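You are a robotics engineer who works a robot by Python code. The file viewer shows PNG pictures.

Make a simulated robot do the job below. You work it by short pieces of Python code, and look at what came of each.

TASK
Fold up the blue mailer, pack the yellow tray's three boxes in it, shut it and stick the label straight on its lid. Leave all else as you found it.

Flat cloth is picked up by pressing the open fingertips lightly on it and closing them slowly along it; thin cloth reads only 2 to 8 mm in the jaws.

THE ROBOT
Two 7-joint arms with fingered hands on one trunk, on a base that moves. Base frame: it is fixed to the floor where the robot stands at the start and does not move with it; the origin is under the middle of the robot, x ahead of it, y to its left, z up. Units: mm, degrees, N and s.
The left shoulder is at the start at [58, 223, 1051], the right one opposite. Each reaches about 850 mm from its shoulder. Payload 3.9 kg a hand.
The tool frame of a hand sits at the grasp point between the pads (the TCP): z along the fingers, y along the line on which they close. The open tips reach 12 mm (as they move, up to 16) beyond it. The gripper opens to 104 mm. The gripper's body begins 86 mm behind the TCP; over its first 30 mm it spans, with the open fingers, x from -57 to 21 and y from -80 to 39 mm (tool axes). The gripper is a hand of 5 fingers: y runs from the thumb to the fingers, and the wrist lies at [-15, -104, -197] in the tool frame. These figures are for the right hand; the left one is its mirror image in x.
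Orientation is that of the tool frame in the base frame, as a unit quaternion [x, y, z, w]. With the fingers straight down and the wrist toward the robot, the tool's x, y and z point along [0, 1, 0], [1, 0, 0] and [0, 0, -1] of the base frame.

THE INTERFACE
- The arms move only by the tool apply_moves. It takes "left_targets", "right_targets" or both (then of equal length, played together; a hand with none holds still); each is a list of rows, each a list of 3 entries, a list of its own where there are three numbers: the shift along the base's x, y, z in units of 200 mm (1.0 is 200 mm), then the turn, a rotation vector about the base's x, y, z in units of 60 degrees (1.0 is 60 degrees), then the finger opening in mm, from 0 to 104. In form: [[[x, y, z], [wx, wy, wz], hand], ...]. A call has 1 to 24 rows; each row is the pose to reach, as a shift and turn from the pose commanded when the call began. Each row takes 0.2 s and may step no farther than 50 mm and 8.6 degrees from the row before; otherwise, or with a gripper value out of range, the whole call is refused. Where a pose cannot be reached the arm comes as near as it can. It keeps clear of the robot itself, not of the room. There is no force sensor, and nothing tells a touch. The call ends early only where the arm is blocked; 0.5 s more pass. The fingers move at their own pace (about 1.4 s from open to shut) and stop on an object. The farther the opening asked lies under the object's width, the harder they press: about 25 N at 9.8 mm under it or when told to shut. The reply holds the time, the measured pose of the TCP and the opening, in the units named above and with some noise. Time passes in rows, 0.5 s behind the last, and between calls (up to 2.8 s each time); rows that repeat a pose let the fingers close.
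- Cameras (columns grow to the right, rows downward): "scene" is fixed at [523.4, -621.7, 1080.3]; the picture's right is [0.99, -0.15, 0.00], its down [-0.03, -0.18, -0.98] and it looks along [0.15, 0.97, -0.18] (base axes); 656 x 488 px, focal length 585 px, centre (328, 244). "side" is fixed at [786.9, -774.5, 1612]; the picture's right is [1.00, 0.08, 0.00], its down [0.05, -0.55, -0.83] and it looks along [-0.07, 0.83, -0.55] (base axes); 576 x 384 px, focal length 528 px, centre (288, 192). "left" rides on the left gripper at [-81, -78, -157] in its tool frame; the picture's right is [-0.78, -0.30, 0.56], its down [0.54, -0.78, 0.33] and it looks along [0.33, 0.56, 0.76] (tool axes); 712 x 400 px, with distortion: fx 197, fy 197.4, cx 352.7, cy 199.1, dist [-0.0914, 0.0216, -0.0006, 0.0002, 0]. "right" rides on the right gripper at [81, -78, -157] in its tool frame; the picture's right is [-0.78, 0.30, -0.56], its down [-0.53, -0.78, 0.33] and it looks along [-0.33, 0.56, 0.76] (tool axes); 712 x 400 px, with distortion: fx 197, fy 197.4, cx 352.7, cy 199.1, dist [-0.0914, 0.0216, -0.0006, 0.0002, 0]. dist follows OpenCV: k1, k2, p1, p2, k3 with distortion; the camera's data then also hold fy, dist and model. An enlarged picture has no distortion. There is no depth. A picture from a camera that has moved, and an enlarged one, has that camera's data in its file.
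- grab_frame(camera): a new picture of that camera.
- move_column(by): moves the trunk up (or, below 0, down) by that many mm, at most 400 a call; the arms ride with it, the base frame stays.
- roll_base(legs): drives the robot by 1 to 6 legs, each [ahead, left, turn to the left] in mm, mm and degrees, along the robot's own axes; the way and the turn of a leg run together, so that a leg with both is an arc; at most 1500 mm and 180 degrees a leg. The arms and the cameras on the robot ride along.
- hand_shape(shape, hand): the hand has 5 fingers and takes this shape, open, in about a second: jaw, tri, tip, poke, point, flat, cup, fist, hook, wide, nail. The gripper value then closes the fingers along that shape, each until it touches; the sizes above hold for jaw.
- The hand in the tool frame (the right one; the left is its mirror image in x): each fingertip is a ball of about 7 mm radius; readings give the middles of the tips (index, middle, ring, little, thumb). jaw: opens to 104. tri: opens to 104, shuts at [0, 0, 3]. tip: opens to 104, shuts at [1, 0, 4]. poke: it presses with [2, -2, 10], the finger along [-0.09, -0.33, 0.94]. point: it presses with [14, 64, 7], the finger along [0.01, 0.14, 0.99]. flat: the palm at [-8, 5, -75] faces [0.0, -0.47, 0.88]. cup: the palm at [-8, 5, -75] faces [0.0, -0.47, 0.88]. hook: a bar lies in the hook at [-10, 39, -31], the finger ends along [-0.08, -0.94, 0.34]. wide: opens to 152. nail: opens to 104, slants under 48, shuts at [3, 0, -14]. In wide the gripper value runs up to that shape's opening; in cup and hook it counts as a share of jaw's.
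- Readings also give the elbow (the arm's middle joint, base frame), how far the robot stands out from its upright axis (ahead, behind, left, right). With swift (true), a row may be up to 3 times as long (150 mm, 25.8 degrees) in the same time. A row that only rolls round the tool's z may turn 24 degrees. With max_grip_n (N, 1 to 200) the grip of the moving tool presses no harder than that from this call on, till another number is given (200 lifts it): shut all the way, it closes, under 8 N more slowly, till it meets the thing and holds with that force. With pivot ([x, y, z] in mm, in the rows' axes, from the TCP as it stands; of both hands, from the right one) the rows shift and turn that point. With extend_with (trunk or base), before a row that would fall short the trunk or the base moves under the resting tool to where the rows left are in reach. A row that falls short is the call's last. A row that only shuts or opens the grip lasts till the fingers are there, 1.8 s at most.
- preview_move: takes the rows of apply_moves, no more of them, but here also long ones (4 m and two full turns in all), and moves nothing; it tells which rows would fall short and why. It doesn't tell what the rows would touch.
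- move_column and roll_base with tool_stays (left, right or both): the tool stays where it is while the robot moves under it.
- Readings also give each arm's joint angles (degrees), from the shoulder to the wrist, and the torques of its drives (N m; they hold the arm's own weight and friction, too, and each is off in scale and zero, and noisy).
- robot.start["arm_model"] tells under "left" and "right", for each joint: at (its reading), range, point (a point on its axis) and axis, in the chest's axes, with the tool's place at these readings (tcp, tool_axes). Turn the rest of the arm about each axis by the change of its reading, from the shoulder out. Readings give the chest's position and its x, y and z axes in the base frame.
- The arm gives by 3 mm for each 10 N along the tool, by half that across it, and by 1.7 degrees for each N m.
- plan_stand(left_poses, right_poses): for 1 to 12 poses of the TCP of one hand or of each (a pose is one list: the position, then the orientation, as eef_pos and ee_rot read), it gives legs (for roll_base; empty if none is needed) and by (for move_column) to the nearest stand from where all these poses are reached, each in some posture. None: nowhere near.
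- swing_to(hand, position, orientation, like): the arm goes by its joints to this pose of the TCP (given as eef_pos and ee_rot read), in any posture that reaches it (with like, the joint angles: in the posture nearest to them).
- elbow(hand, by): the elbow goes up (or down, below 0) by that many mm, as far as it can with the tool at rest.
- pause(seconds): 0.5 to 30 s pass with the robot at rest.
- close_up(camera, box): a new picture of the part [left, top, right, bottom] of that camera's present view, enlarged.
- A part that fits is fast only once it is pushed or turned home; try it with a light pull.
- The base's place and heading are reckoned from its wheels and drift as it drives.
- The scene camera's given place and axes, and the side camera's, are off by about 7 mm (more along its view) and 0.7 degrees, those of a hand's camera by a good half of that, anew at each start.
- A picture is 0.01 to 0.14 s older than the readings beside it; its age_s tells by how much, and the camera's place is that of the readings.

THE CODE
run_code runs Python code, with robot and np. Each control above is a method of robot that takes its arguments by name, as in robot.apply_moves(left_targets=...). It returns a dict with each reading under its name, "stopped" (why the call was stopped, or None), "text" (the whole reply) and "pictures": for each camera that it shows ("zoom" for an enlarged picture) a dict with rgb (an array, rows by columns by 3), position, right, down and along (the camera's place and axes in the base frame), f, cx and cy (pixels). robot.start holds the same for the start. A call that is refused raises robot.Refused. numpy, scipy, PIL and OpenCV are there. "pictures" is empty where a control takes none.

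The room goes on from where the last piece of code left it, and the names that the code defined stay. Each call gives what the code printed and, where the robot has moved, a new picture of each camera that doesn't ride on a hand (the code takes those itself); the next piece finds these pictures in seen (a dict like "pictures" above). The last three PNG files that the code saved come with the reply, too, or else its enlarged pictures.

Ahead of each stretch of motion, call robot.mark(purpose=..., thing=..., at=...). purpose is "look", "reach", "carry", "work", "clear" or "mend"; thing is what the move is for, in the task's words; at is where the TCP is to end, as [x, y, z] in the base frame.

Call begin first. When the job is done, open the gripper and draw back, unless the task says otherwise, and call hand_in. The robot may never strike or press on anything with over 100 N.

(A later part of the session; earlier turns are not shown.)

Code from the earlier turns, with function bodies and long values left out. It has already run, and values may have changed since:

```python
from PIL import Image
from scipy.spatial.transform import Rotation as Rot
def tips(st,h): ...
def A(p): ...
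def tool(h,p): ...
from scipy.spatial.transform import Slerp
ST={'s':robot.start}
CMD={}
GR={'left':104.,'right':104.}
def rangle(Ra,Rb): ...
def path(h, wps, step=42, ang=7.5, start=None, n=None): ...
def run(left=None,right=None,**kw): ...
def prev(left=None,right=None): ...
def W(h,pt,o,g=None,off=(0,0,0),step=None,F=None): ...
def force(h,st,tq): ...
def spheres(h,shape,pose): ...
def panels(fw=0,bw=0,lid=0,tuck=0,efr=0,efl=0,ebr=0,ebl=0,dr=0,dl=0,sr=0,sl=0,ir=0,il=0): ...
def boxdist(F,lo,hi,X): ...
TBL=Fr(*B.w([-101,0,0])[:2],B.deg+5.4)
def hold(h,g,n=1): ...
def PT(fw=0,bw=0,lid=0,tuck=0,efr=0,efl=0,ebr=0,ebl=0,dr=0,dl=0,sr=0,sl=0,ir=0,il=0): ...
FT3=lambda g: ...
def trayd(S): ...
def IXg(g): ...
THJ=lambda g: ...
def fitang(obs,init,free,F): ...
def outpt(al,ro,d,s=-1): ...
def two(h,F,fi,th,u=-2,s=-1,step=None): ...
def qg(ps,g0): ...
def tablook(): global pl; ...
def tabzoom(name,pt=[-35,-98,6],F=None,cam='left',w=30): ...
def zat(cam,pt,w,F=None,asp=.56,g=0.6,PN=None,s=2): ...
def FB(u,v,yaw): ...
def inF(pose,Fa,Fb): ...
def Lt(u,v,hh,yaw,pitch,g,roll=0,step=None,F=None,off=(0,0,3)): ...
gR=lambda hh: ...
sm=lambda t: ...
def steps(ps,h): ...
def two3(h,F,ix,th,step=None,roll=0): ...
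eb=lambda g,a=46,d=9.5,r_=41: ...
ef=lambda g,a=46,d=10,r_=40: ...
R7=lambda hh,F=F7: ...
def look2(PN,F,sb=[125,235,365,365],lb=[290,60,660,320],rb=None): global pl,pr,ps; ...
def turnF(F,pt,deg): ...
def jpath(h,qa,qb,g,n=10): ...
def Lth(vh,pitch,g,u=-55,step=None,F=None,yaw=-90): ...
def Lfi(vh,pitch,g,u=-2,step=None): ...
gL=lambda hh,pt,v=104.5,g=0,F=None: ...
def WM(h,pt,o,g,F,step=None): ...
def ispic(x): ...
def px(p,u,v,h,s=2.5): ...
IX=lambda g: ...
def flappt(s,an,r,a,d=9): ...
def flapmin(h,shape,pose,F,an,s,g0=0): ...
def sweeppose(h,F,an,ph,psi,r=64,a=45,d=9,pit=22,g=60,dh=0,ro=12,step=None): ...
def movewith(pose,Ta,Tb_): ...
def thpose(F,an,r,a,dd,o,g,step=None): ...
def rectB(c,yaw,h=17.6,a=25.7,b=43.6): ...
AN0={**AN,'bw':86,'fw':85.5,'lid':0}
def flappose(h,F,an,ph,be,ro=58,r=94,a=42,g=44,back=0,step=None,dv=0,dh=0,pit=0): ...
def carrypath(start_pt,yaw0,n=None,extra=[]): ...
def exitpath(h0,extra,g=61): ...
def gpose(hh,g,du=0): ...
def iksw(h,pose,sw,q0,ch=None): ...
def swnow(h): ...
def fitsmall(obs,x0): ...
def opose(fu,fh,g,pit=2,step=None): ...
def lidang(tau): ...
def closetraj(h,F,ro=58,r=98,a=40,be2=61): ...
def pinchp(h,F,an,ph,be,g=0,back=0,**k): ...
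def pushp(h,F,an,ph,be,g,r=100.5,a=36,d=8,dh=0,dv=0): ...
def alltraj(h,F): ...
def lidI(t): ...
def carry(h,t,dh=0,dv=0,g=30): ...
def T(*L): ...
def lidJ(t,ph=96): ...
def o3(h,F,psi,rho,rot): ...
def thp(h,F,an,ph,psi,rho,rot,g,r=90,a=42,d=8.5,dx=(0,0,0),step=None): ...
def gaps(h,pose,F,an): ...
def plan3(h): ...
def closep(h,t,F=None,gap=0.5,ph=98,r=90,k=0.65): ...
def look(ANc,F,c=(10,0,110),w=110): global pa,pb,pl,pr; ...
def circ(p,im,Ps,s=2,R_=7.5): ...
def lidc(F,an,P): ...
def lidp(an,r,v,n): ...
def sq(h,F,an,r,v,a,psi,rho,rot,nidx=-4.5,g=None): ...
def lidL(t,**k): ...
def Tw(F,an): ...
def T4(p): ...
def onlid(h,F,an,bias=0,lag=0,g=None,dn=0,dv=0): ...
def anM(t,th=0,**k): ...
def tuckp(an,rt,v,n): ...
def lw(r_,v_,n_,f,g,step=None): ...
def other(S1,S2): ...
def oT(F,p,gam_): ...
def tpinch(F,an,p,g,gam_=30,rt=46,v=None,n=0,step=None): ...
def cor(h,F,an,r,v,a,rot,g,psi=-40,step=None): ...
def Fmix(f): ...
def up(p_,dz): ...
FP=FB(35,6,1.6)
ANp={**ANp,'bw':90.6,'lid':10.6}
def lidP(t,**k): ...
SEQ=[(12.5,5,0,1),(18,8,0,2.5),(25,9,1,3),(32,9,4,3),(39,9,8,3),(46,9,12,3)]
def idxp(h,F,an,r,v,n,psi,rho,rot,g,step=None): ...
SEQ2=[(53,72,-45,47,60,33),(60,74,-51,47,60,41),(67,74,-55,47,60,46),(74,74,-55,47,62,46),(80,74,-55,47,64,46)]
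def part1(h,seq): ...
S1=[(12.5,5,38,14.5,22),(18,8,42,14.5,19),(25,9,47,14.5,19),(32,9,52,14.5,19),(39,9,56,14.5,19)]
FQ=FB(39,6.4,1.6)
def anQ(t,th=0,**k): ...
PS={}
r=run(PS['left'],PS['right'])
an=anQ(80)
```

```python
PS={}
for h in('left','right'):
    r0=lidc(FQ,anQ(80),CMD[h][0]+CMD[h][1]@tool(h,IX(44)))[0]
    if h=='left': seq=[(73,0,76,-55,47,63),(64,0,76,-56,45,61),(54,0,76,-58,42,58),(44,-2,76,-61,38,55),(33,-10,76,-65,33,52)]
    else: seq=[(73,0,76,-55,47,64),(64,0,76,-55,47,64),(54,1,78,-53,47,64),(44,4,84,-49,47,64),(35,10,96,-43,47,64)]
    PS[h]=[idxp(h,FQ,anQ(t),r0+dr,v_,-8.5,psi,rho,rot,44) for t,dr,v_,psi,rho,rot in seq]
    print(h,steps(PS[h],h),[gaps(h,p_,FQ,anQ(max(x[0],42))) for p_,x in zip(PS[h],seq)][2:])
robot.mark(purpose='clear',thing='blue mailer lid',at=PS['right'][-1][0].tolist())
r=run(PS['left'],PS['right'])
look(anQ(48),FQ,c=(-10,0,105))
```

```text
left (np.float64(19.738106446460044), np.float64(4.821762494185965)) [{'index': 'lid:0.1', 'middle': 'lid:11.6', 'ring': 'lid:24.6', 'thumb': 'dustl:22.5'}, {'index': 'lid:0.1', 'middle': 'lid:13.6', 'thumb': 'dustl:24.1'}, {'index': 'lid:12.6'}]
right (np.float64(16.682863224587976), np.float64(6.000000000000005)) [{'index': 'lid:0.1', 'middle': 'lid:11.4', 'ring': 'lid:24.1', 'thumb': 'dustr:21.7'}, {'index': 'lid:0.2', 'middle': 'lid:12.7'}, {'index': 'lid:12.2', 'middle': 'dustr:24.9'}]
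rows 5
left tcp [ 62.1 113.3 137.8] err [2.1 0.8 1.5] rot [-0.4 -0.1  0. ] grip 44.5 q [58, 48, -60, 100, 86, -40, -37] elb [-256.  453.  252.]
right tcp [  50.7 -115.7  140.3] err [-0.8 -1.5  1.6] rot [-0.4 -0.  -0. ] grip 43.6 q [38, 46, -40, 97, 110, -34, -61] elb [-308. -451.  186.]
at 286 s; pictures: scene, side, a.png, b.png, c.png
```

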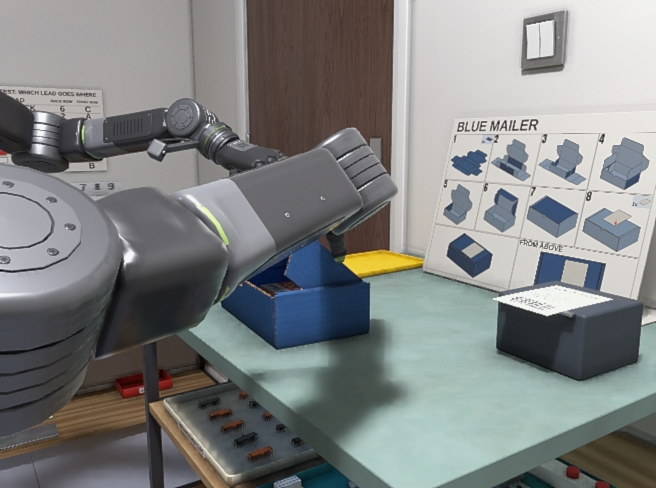

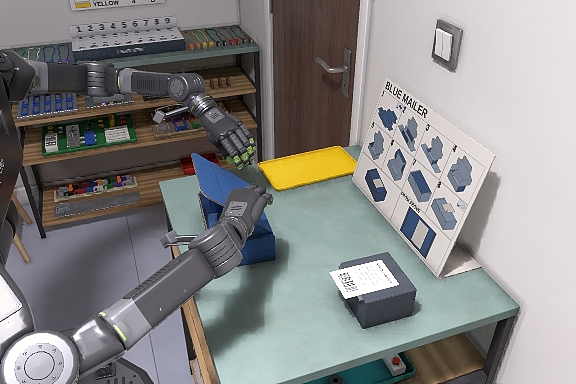

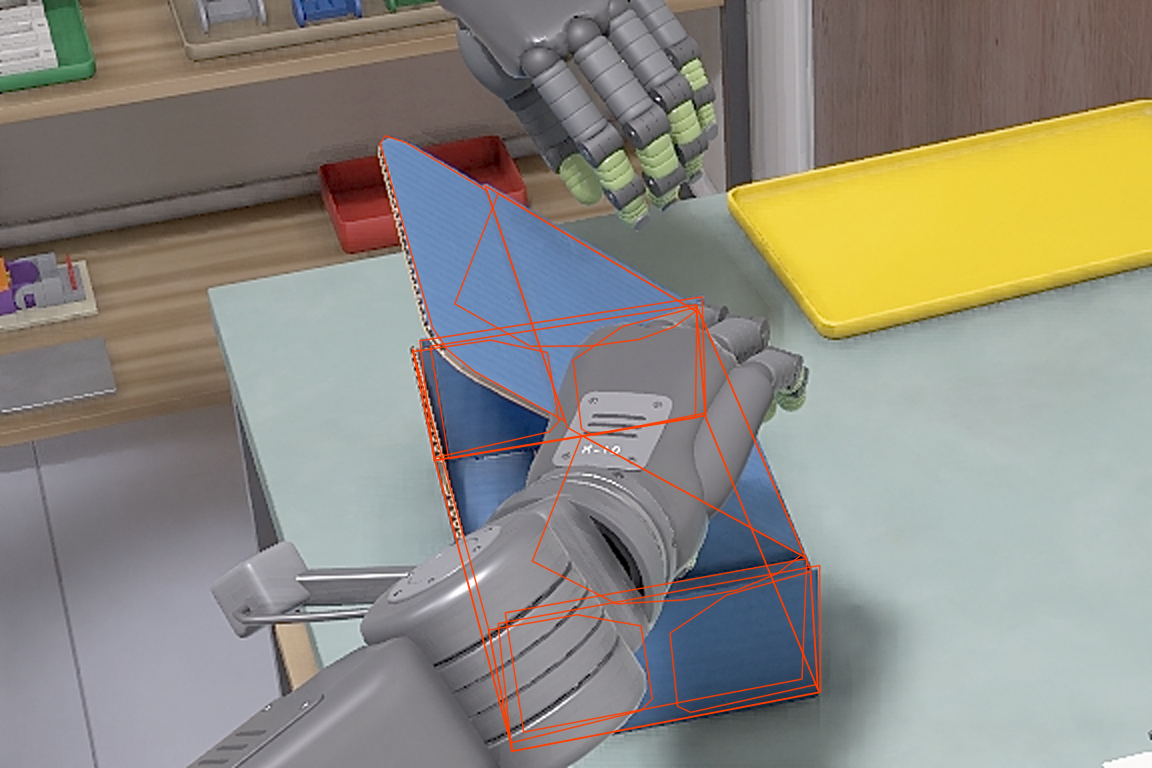

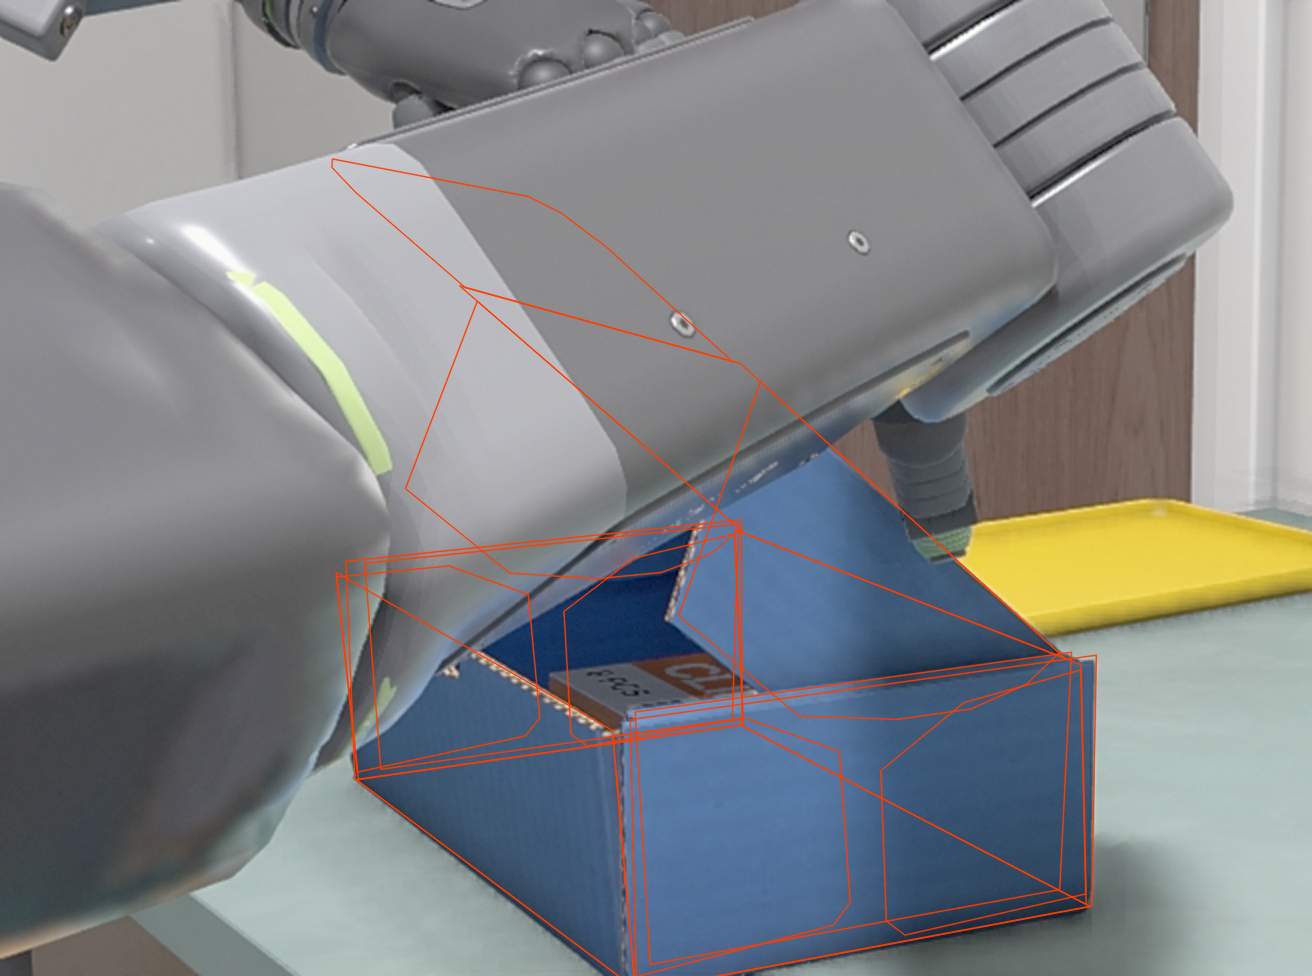

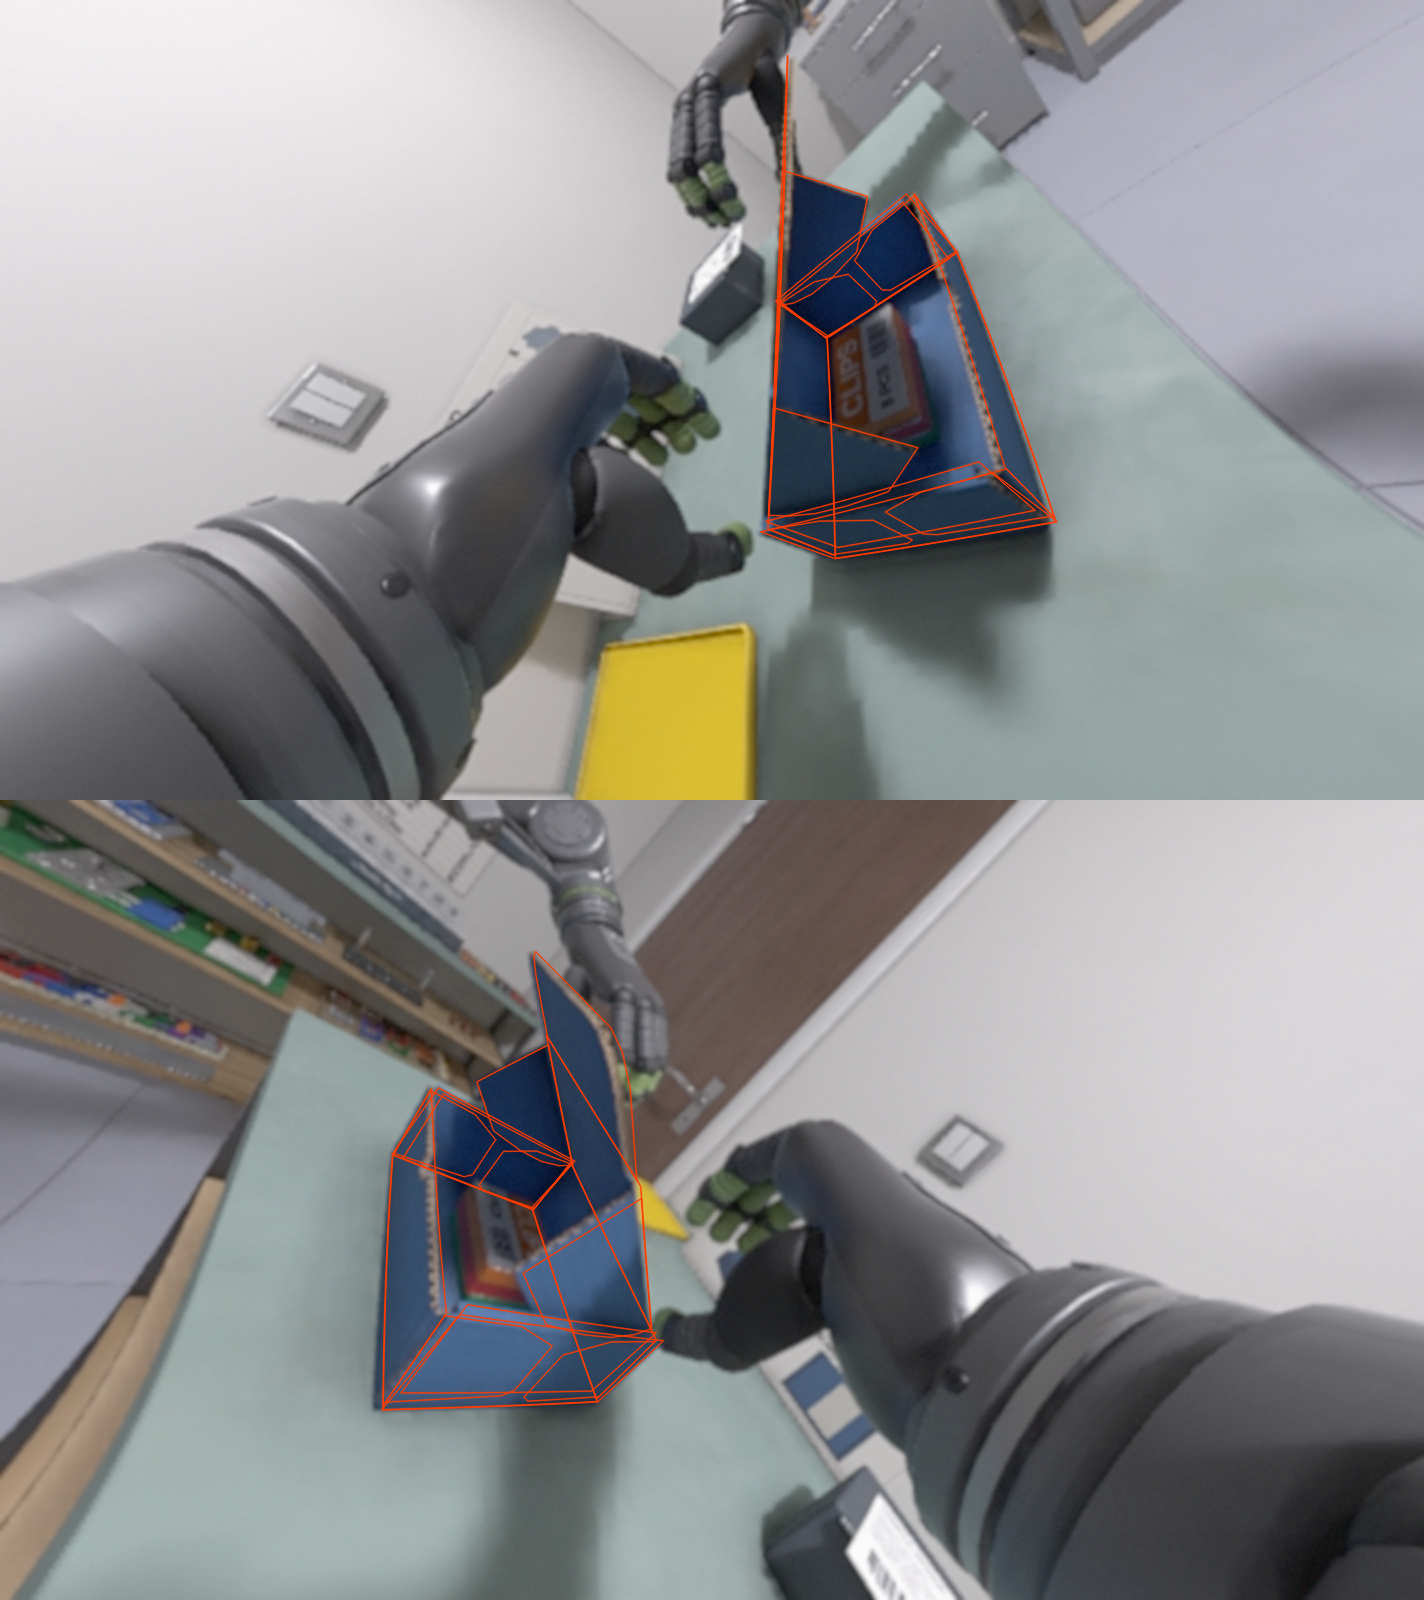

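```python
FQ=FB(38.7,6.6,1.6); an=anQ(48)
def axes(F,y,z):
    y=np.array(y,float); y/=np.linalg.norm(y); z=np.array(z,float); z-=y*(y@z); z/=np.linalg.norm(z); return F.R@np.c_[np.cross(y,z),y,z]
RLs=axes(FQ,(0,-0.906,0.423),(0.15,-0.42,-0.89))
def stopp(du=0,v=12,hh=52,g=0): return W('left',(77+du,v,hh),RLs,g,IX(max(g,0)),F=FQ)
for du in(0,2): print(du,gaps('left',stopp(du),FQ,an),gaps('left',stopp(du),FQ,anQ(34)))
slL=Slerp([0,1],Rot.from_matrix(np.array([CMD['left'][1],RLs])))
Lp=path('left',[W('left',(72,55,112),slL(0.5).as_matrix(),22,IX(22),F=FQ,step=26),W('left',(86,20,66),RLs,0,IX(0),F=FQ,step=22),stopp(5)+(10,),stopp(1)+(5,)])
Lp=qg(Lp,GR['left']); Lp=[(p[0],p[1],0 if p[2]<6 else p[2]) for p in Lp]
GAM=18; VR=18; RT=43
R0=CMD['right'][1]; R1=oT(FQ,62,GAM); sl=Slerp([0,1],Rot.from_matrix(np.array([R0,R1]))); print('turn',rangle(R0,R1),lidc(FQ,an,CMD['right'][0]))
def lw(r_,v_,n_,f,g,step=None): return W('right',lidp(an,r_,v_,n_),sl(f).as_matrix(),g,(0,0,3.5),F=FQ,step=step)
Rp=path('right',[lw(140,-112,-6,0.15,44),lw(176,-72,-3,0.4,44),lw(178,-20,-1,0.78,40),tpinch(FQ,an,62,28,GAM,rt=RT,step=26)])
Rp=qg(Rp,GR['right']); print(len(Lp),steps(Lp,'left'),len(Rp),steps(Rp,'right'))
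FOLD=[(49,10,70),(48,22,78),(46,35,85),(43,48,90),(40,60,93),(38,72,94),(37,83,94),(37,92,92)]
Fp=[tpinch(FQ,anQ(t,th),p,0,GAM,rt=RT) for t,th,p in FOLD]
def tpush(F,an,p,g,gam_=12,rt=38,n=-9,v=None,step=None): return W('right',tuckp(an,rt,(VR-11) if v is None else v,n),oT(F,p,gam_),g,FT3(g),F=F,step=step)
PUSH=[(37,94,89,22),(38,97,82,40),(40,100,74,46),(43,102,66,46),(47,104,58,46),(53,105,55,46),(59,105,55,46),(64,105,55,46),(68,104,55,46)]
Pp=[tpush(FQ,anQ(t,th),p,g) for t,th,p,g in PUSH]
q=np.array(ST['s']['left_joint angles'])
for i,p_ in enumerate(Lp):
    q,e,sw,E_=iksw('left',p_,swnow('left'),q); print('L',i,p_[2],q.round(0),round(e,1),gaps('left',p_,FQ,an),round(trayd(spheres('left','jaw',p_))))
SL_=spheres('left','jaw',Lp[-1]); q=np.array(ST['s']['right_joint angles']); sw0=swnow('right')
ans=[an]*len(Rp)+[anQ(t,th) for t,th,p in FOLD]+[anQ(t,th) for t,th,p,g in PUSH]
for i,p_ in enumerate(Rp+Fp+Pp):
    q,e,sw,E_=iksw('right',p_,sw0,q); S=spheres('right','jaw',p_)
    tb=min((boxdist(TBL,(0,-360,-25),(600,300,0),x[:,:3])-x[:,3]).min() for x in S.values())
    print('R',i,p_[2],q.round(0),round(e,1),E_.round(0),{k:v for k,v in gaps('right',p_,FQ,ans[i]).items() if float(v.split(':')[1])<16},other(S,SL_),'tbl',round(tb))
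print(list(S.keys())); prev(Lp,Rp); prev(None,Rp+Fp+Pp)
```

```text
0 {'index': 'back:1.5', 'middle': 'lid:18.3', 'thumb': 'lid:0.4'} {'index': 'back:1.5', 'middle': 'back:18.3', 'thumb': 'back:0.4', 'palm': 'lid:17.2'}
2 {'index': 'back:3.5', 'middle': 'lid:20.2', 'thumb': 'lid:2.2'} {'index': 'back:3.5', 'middle': 'back:20.2', 'thumb': 'back:2.2', 'palm': 'lid:18.8'}
turn 51.09026335795037 [  87.5 -121.1  -15. ]
8 (np.float64(28.998995116463185), np.float64(4.139713852043028)) 8 (np.float64(40.772383183226836), np.float64(6.687644431626684))
L 0 35.3 [ 61.  44. -62.  90.  97. -42. -50.] 0.0 {'thumb': 'lid:20.3'} 135
L 1 26.6 [ 64.  39. -65.  80. 107. -44. -61.] 0.0 {'thumb': 'lid:19.9'} 129
L 2 18.5 [ 65.  34. -66.  71. 115. -47. -70.] 0.0 {'thumb': 'lid:19.3'} 127
L 3 11.1 [ 66.  29. -68.  63. 120. -50. -78.] 0.0 {'index': 'lid:17.9', 'thumb': 'lid:15.9'} 127
L 4 0 [ 67.  25. -69.  54. 126. -54. -85.] 0.0 {'index': 'lid:13.1', 'thumb': 'lid:14.8'} 126
L 5 0 [ 66.  22. -70.  49. 128. -56. -89.] 0.0 {'index': 'lid:10.9', 'thumb': 'lid:11.3'} 120
L 6 0 [ 66.  21. -70.  49. 128. -55. -90.] 0.0 {'index': 'lid:7.0', 'middle': 'lid:23.8', 'thumb': 'lid:5.8'} 115
L 7 0 [ 65.  22. -70.  51. 127. -54. -89.] 0.0 {'index': 'back:2.5', 'middle': 'lid:19.2', 'thumb': 'lid:1.3'} 116
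R 0 44 [ 31.  49. -36. 109.  98. -27. -46.] 0.0 [-336. -465.  181.] {} 133 tbl 131
R 1 44 [ 25.  50. -33. 119.  77. -21. -24.] 0.0 [-356. -471.  177.] {} 145 tbl 146
R 2 44 [ 24.  50. -38. 126.  33. -19.  19.] 0.0 [-359. -468.  172.] {'thumb': 'tuck:13.9'} 146 tbl 158
R 3 44 [ 26.  48. -46. 129.  -5. -24.  54.] 0.0 [-349. -460.  167.] {} 140 tbl 158
R 4 44 [ 30.  45. -56. 131. -27. -34.  73.] 0.0 [-333. -448.  162.] {} 134 tbl 158
R 5 40.4 [ 35.  41. -66. 130. -39. -47.  83.] 0.0 [-309. -429.  159.] {} 128 tbl 158
R 6 35.1 [ 41.  35. -76. 128. -47. -60.  89.] 0.0 [-279. -400.  156.] {'index': 'tuck:15.9', 'thumb': 'tuck:15.7'} 121 tbl 159
R 7 28.0 [ 45.  28. -84. 123. -52. -73.  94.] 0.0 [-250. -361.  154.] {'index': 'tuck:12.4', 'middle': 'tuck:13.6', 'ring': 'tuck:14.2', 'little': 'tuck:14.0', 'thumb': 'tuck:13.2'} 113 tbl 157
R 8 0 [ 42.  28. -87. 119. -66. -72. 100.] 0.0 [-262. -362.  144.] {'index': 'tuck:-0.7', 'middle': 'tuck:0.3', 'ring': 'tuck:0.8', 'little': 'tuck:2.8', 'thumb': 'tuck:-0.4'} 117 tbl 146
R 9 0 [ 40.  27. -88. 113. -79. -72. 106.] 0.0 [-271. -359.  135.] {'index': 'tuck:-0.5', 'middle': 'tuck:0.2', 'ring': 'tuck:0.5', 'little': 'tuck:2.9', 'thumb': 'tuck:-0.4'} 117 tbl 124
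R 10 0 [ 38.  26. -88. 107. -89. -72. 112.] 0.0 [-276. -354.  128.] {'index': 'tuck:-0.4', 'middle': 'tuck:-0.0', 'ring': 'tuck:0.1', 'little': 'tuck:3.0', 'thumb': 'tuck:-0.4'} 116 tbl 101
R 11 0 [ 37.  25. -87. 102. -96. -73. 116.] 0.0 [-279. -348.  123.] {'index': 'tuck:-0.3', 'middle': 'tuck:-0.4', 'ring': 'tuck:-0.4', 'little': 'tuck:3.0', 'thumb': 'tuck:-0.5'} 113 tbl 81
R 12 0 [  37.   24.  -86.   98. -100.  -73.  120.] 0.0 [-279. -342.  120.] {'index': 'tuck:-0.2', 'middle': 'tuck:-0.8', 'ring': 'tuck:-1.1', 'little': 'tuck:3.0', 'thumb': 'tuck:-0.7'} 108 tbl 66
R 13 0 [  37.   23.  -86.   95. -102.  -73.  122.] 0.0 [-279. -338.  118.] {'index': 'tuck:-0.3', 'middle': 'tuck:-1.7', 'ring': 'tuck:-2.4', 'little': 'tuck:2.6', 'thumb': 'tuck:-1.2'} 101 tbl 56
R 14 0 [  37.   23.  -85.   94. -103.  -73.  123.] 0.0 [-279. -336.  117.] {'index': 'tuck:-0.6', 'middle': 'tuck:-2.9', 'ring': 'tuck:-4.0', 'little': 'tuck:2.0', 'thumb': 'tuck:-1.9'} 96 tbl 49
R 15 0 [  37.   23.  -85.   94. -101.  -72.  123.] 0.0 [-279. -336.  117.] {'index': 'tuck:-1.2', 'middle': 'tuck:-4.4', 'ring': 'tuck:-5.8', 'little': 'tuck:0.9', 'thumb': 'tuck:-3.9'} 91 tbl 50
R 16 22 [ 38.  21. -90.  95. -94. -79. 115.] 0.0 [-272. -324.  117.] {'index': 'tuck:3.4', 'middle': 'tuck:1.0', 'ring': 'tuck:0.6', 'little': 'tuck:9.1', 'thumb': 'tuck:7.8'} 96 tbl 58
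R 17 40 [ 38.  22. -91.  99. -86. -78. 111.] 0.0 [-271. -330.  120.] {'index': 'tuck:3.8', 'middle': 'tuck:1.0', 'ring': 'tuck:0.5', 'little': 'tuck:10.4', 'thumb': 'front:15.3'} 96 tbl 70
R 18 46 [ 40.  23. -92. 105. -76. -78. 107.] 0.0 [-268. -336.  125.] {'index': 'tuck:4.2', 'middle': 'tuck:0.9', 'ring': 'tuck:0.4', 'little': 'tuck:11.7', 'thumb': 'front:10.1'} 97 tbl 78
R 19 46 [ 41.  24. -93. 111. -66. -79. 102.] 0.0 [-262. -341.  132.] {'index': 'tuck:4.4', 'middle': 'tuck:0.9', 'ring': 'tuck:0.3', 'little': 'tuck:12.2', 'thumb': 'front:9.7'} 99 tbl 76
R 20 46 [ 43.  24. -93. 115. -56. -81.  98.] 0.0 [-257. -343.  138.] {'index': 'tuck:4.3', 'middle': 'tuck:0.8', 'ring': 'tuck:0.2', 'little': 'tuck:12.2', 'thumb': 'front:14.9'} 103 tbl 72
R 21 46 [ 43.  24. -94. 116. -53. -82.  98.] 0.0 [-257. -343.  137.] {'index': 'tuck:4.2', 'middle': 'tuck:0.7', 'ring': 'tuck:0.1', 'little': 'tuck:11.7'} 110 tbl 60
R 22 46 [ 42.  24. -95. 114. -55. -82. 100.] 0.0 [-260. -342.  134.] {'index': 'tuck:4.0', 'middle': 'tuck:0.7', 'ring': 'tuck:0.1', 'little': 'tuck:11.3'} 116 tbl 47
R 23 46 [ 41.  24. -96. 113. -56. -82. 102.] 0.0 [-263. -341.  131.] {'index': 'tuck:3.9', 'middle': 'tuck:0.6', 'ring': 'tuck:0.1', 'little': 'tuck:10.8'} 121 tbl 35
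R 24 46 [ 41.  24. -97. 111. -57. -82. 103.] 0.0 [-265. -340.  129.] {'index': 'tuck:3.8', 'middle': 'tuck:0.6', 'ring': 'tuck:0.1', 'little': 'tuck:10.5'} 125 tbl 26
['index', 'middle', 'ring', 'little', 'thumb', 'palm', 'wrist', 'cam']
rows 8 every row is in reach
left fingertips at the last pose, as now bent (base frame): [[664.0, 225.0, 881.0], [679.0, 232.0, 883.0], [692.0, 240.0, 889.0], [703.0, 249.0, 902.0], [649.0, 278.0, 857.0]]
right fingertips at the last pose, as now bent (base frame): [[530.0, 206.0, 1032.0], [540.0, 193.0, 1030.0], [547.0, 178.0, 1030.0], [550.0, 159.0, 1035.0], [507.0, 191.0, 980.0]]
rows 25 every row is in reach
right fingertips at the last pose, as now bent (base frame): [[509.0, 198.0, 903.0], [518.0, 184.0, 901.0], [524.0, 169.0, 903.0], [525.0, 150.0, 909.0], [480.0, 181.0, 855.0]]
at 286 s; pictures: scene, side
```

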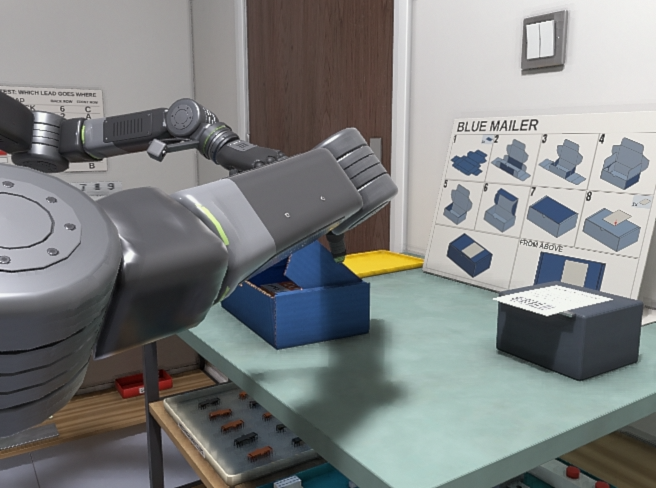

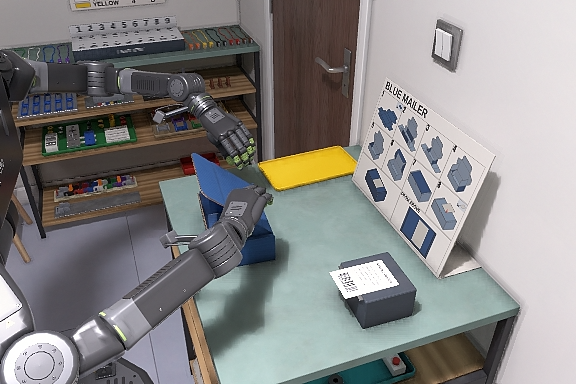

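```python
def stopp(du=0,v=-5,hh=52,g=0): return W('left',(77+du,v,hh),RLs,g,IX(max(g,0)),F=FQ)
Lp=path('left',[W('left',(72,50,112),slL(0.5).as_matrix(),22,IX(22),F=FQ,step=28),W('left',(87,6,66),RLs,0,IX(0),F=FQ,step=24),stopp(4)+(10,),stopp(0)+(5,)])
Lp=qg(Lp,GR['left']); Lp=[(p[0],p[1],0 if p[2]<6 else p[2]) for p in Lp]
print(len(Lp),[gaps('left',p_,FQ,an) for p_ in Lp[-3:]])
Rp2=Rp[:-1]+[(Rp[-1][0],Rp[-1][1],24),tpinch(FQ,an,62,0,GAM,rt=RT)]
robot.mark(purpose='reach',thing='blue mailer tuck',at=Rp2[-1][0].tolist())
r=run(Lp,Rp2,max_grip_n=16)
print(FQ.l(tips(r,'left')).round(1),[lidc(FQ,an,x).round(1) for x in tips(r,'right')])
tq0={h:np.array(r[h+'_joint torques']) for h in('left','right')}
look(anQ(48),FQ,c=(-10,0,115))
```

```text
9 [{'index': 'lid:9.9', 'thumb': 'lid:9.9'}, {'index': 'lid:5.8', 'middle': 'lid:22.5', 'thumb': 'lid:4.5'}, {'index': 'back:1.5', 'middle': 'lid:18.3', 'thumb': 'lid:0.4'}]
rows 9
left tcp [121.6  13.2  52.4] err [ 0.6  0.8 -0.5] rot [0.  0.1 0. ] grip 0.0 q [59, 18, -54, 51, 110, -59, -83] elb [-181.  304.  210.]
right tcp [-29.1  19.6 187.3] err [-0.3 -2.   1. ] rot [-0.  -0.   0.1] grip 16.9 q [11, 14, -49, 124, -54, -43, 68] elb [-392. -292.   55.]
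[[ 76.6  -1.3  49.6]
 [ 93.8   2.3  52.1]
 [109.9   1.7  57.8]
 [122.6   7.7  70.7]
 [ 83.7   5.1  51. ]] [array([178.6,  21.8, -12. ]), array([173.1,   5.6, -13.6]), array([172.1, -11.2, -14. ]), array([179.5, -28.6, -16.6]), array([169.9,  16.7,  17.4])]
at 291 s; pictures: scene, side, a.png, b.png, c.png
```

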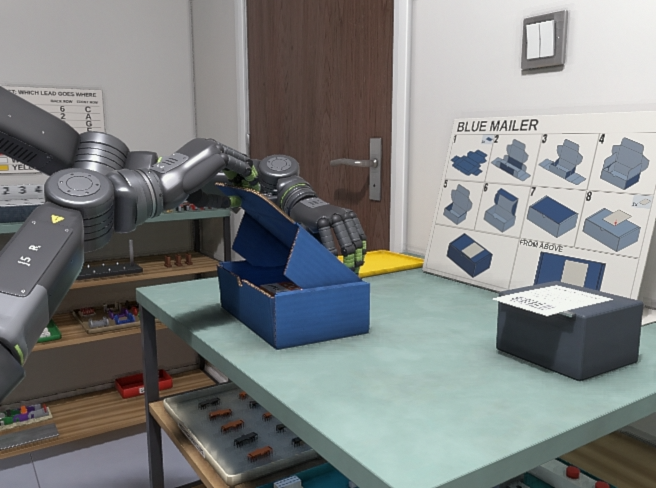

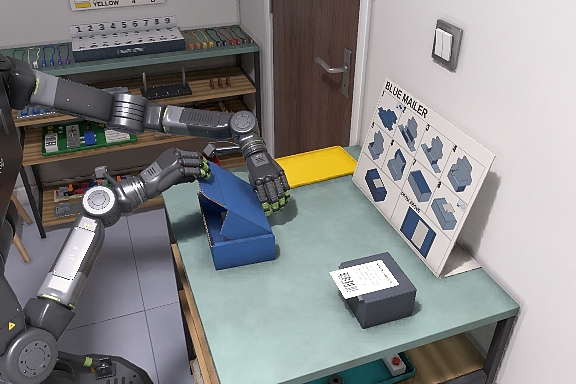

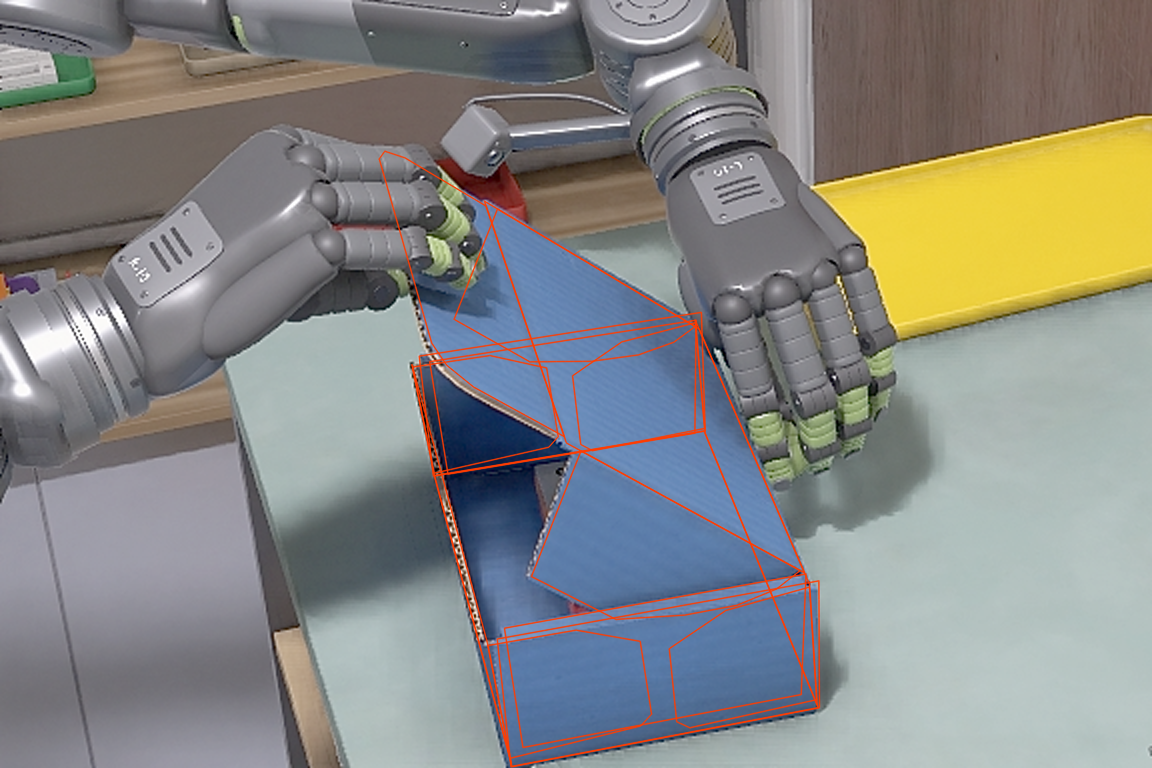

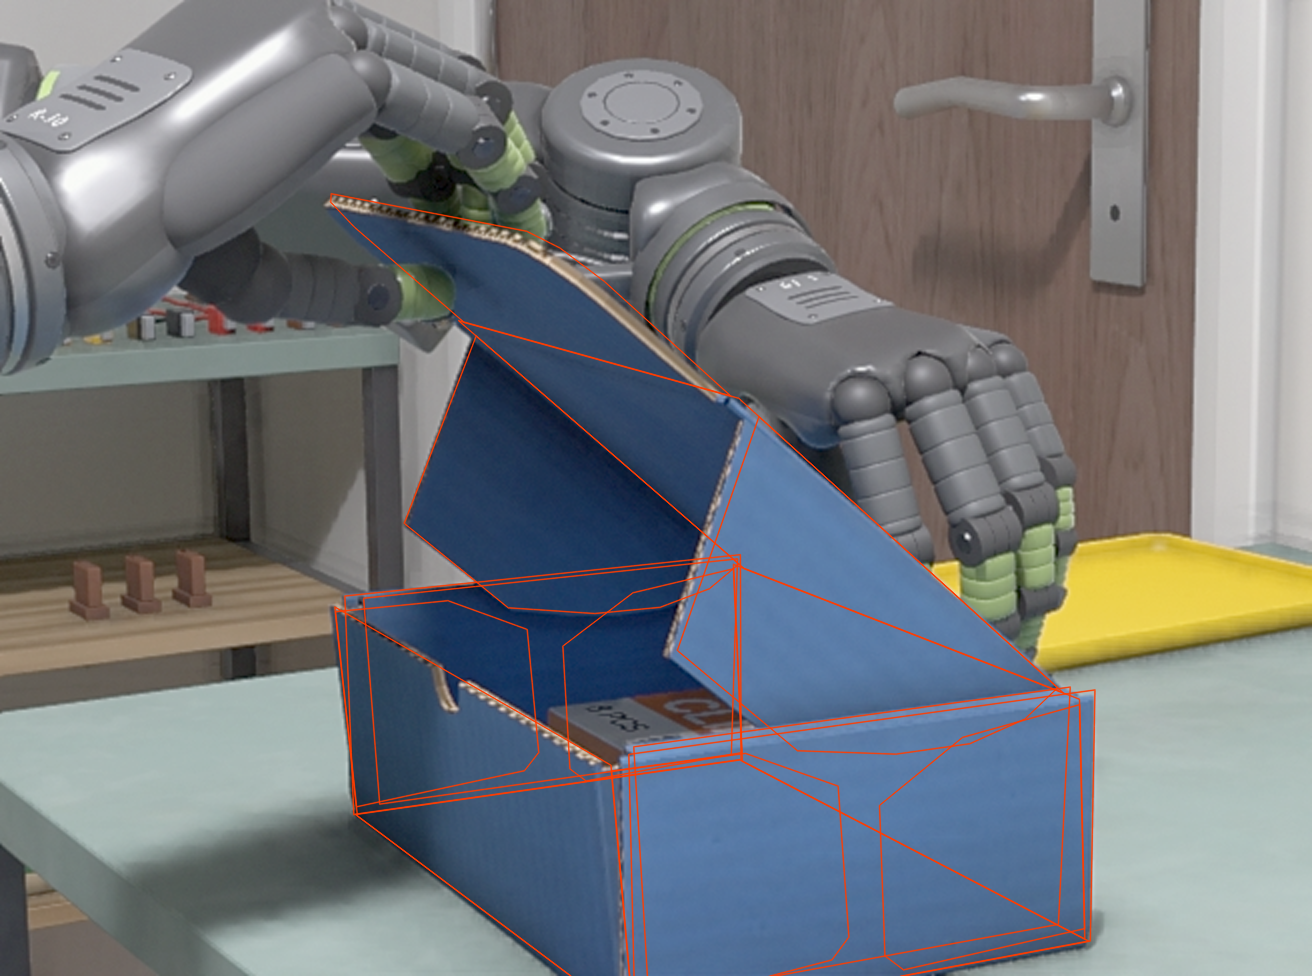

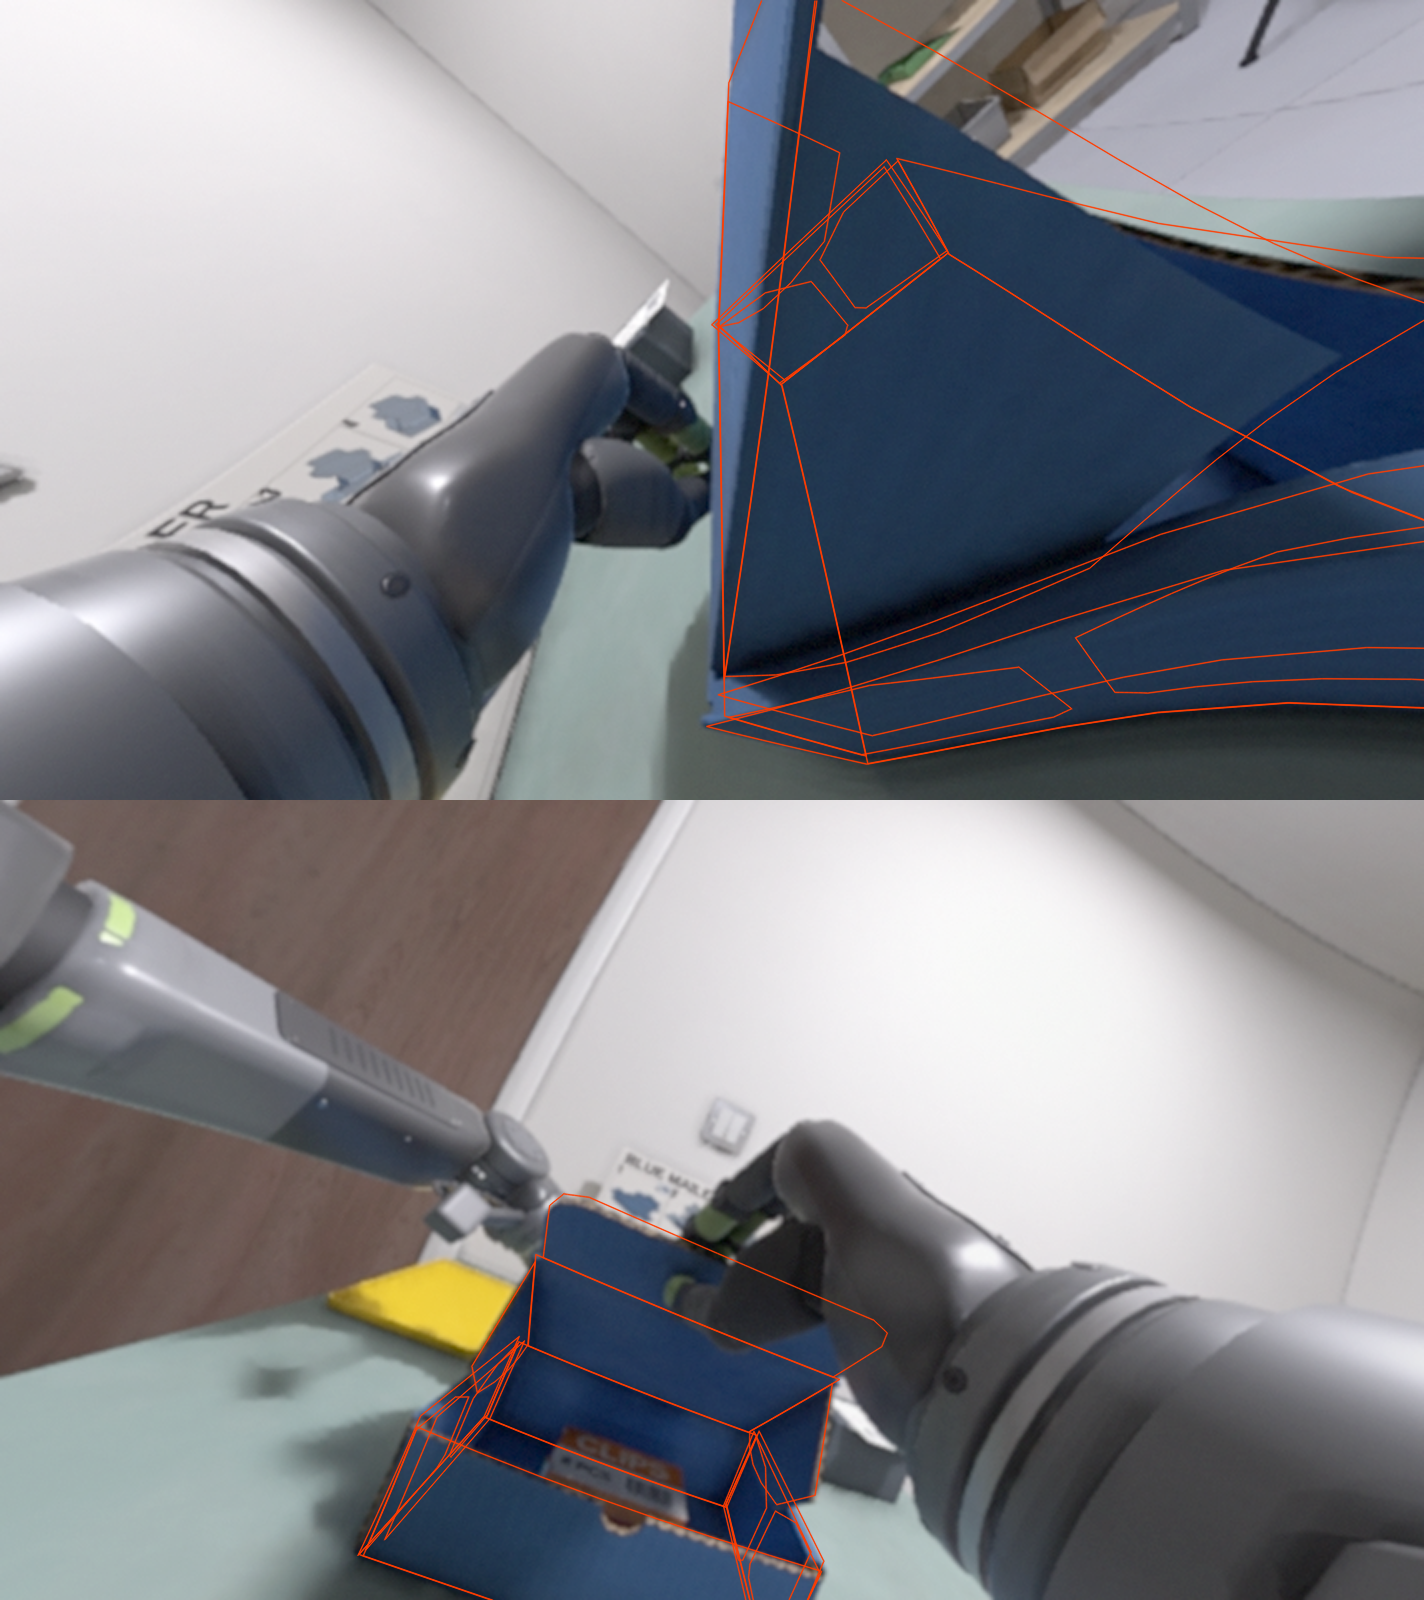

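```python
g_=robot.grab_frame(camera='scene'); print({k:g_[k] for k in g_ if k in('right_grip_width','right_fingertips','time','left_grip_width')})
pb,ib=zat('scene',(-30,0,140),80,F=FQ,PN=panels(**anQ(48)),s=2); Image.fromarray(ib).save('b.png')
prev(None,Fp)
```

```text
{}
rows 8 every row is in reach
right fingertips at the last pose, as now bent (base frame): [[534.0, 208.0, 973.0], [543.0, 194.0, 973.0], [551.0, 179.0, 973.0], [551.0, 159.0, 975.0], [536.0, 202.0, 954.0]]
at 291 s; pictures: scene, side, b.png
```

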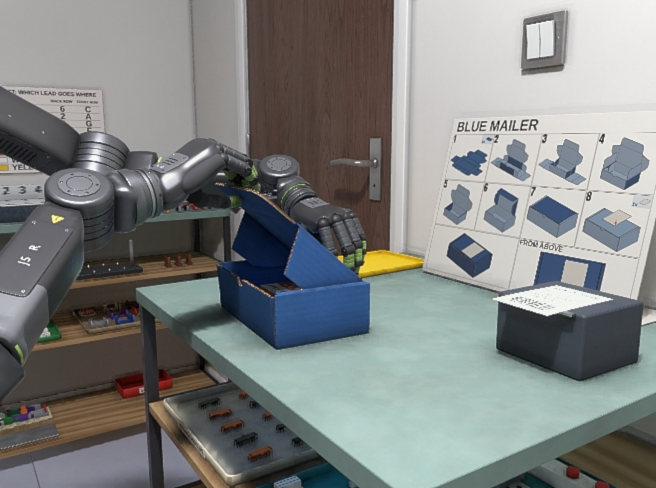

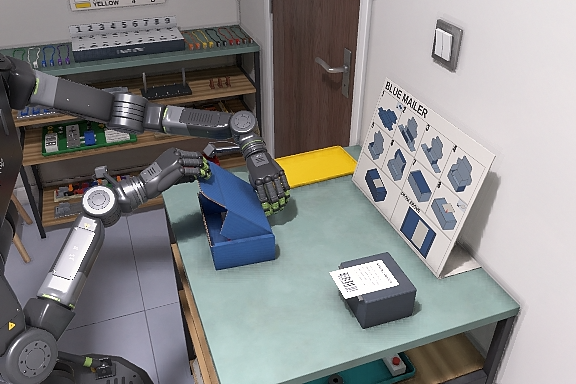

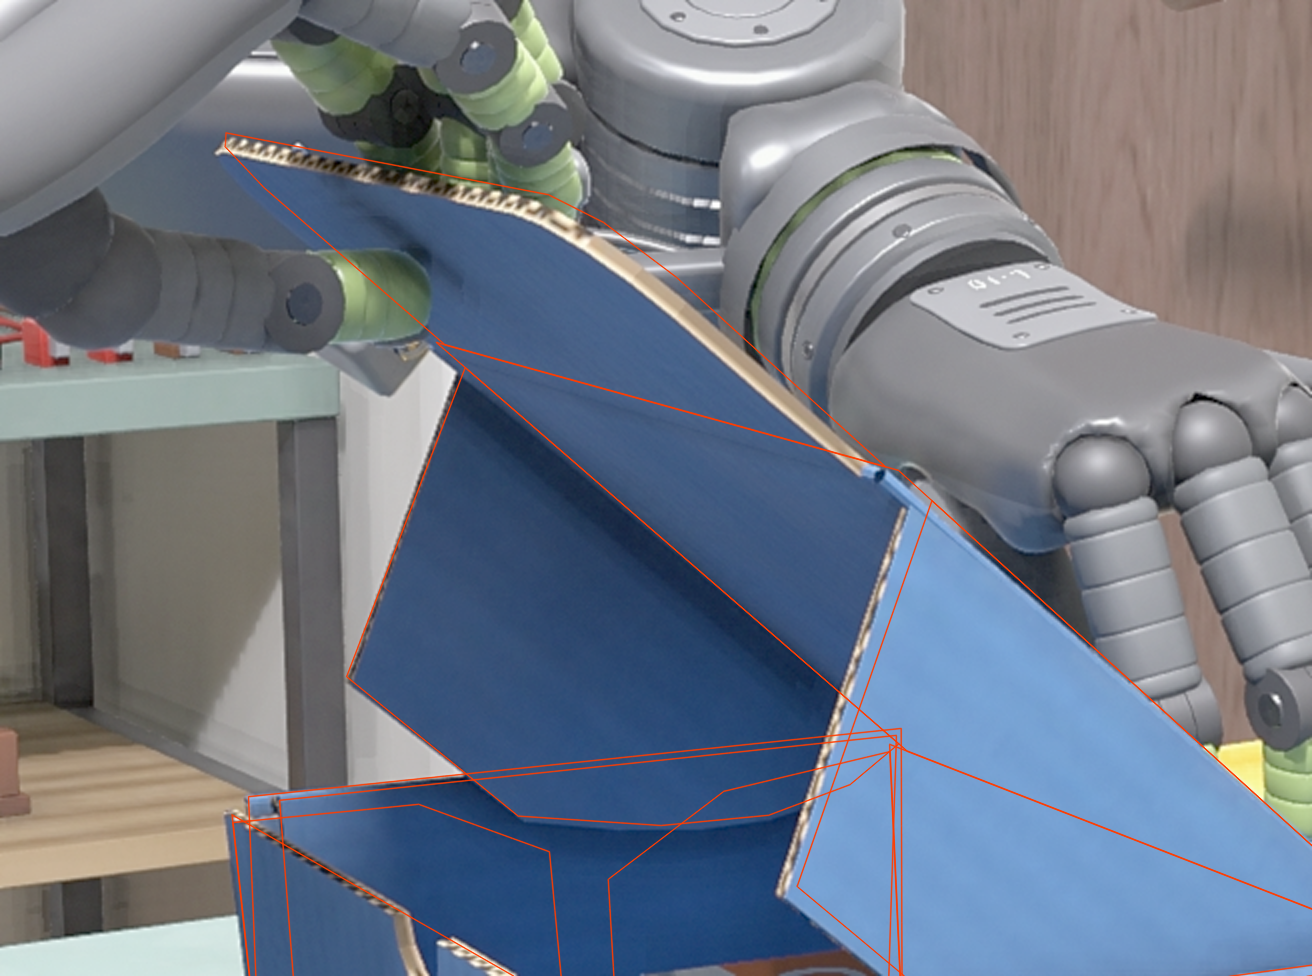

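```python
robot.mark(purpose='work',thing='blue mailer tuck',at=Fp[-1][0].tolist())
r=run(None,hold('right',0,1)+Fp[:4])
def tuckc(F,an,P): return (np.linalg.inv(PT(**an)['tuck'])@np.r_[F.l(P),1])[:3]-[264.5,0,1.5]
an=anQ(43,48)
print(FQ.l(tips(r,'left')).round(1)[[0,4]],[tuckc(FQ,an,x).round(1) for x in tips(r,'right')],force('left',r,tq0['left']))
look(an,FQ,c=(-10,0,115))
```

```text
rows 5
right tcp [-37.4  21.8 166.4] err [-5.1  0.2  3.1] rot [-0.3 -0.1  0.3] grip 0.0 q [14, 19, -58, 104, -118, -49, 124] elb [-379. -314.   67.]
[[80.5 -1.2 49.3]
 [87.6  5.2 50.7]] [array([48.2, 24.2, -7.2]), array([45.9,  7.6, -4.7]), array([42. , -9.5, -3.1]), array([ 49.1, -27.1,  -5.6]), array([50.2, 18.7,  7. ])] [ 7.9 -0.5 -1. ]
at 292 s; pictures: scene, side, a.png, b.png, c.png
```

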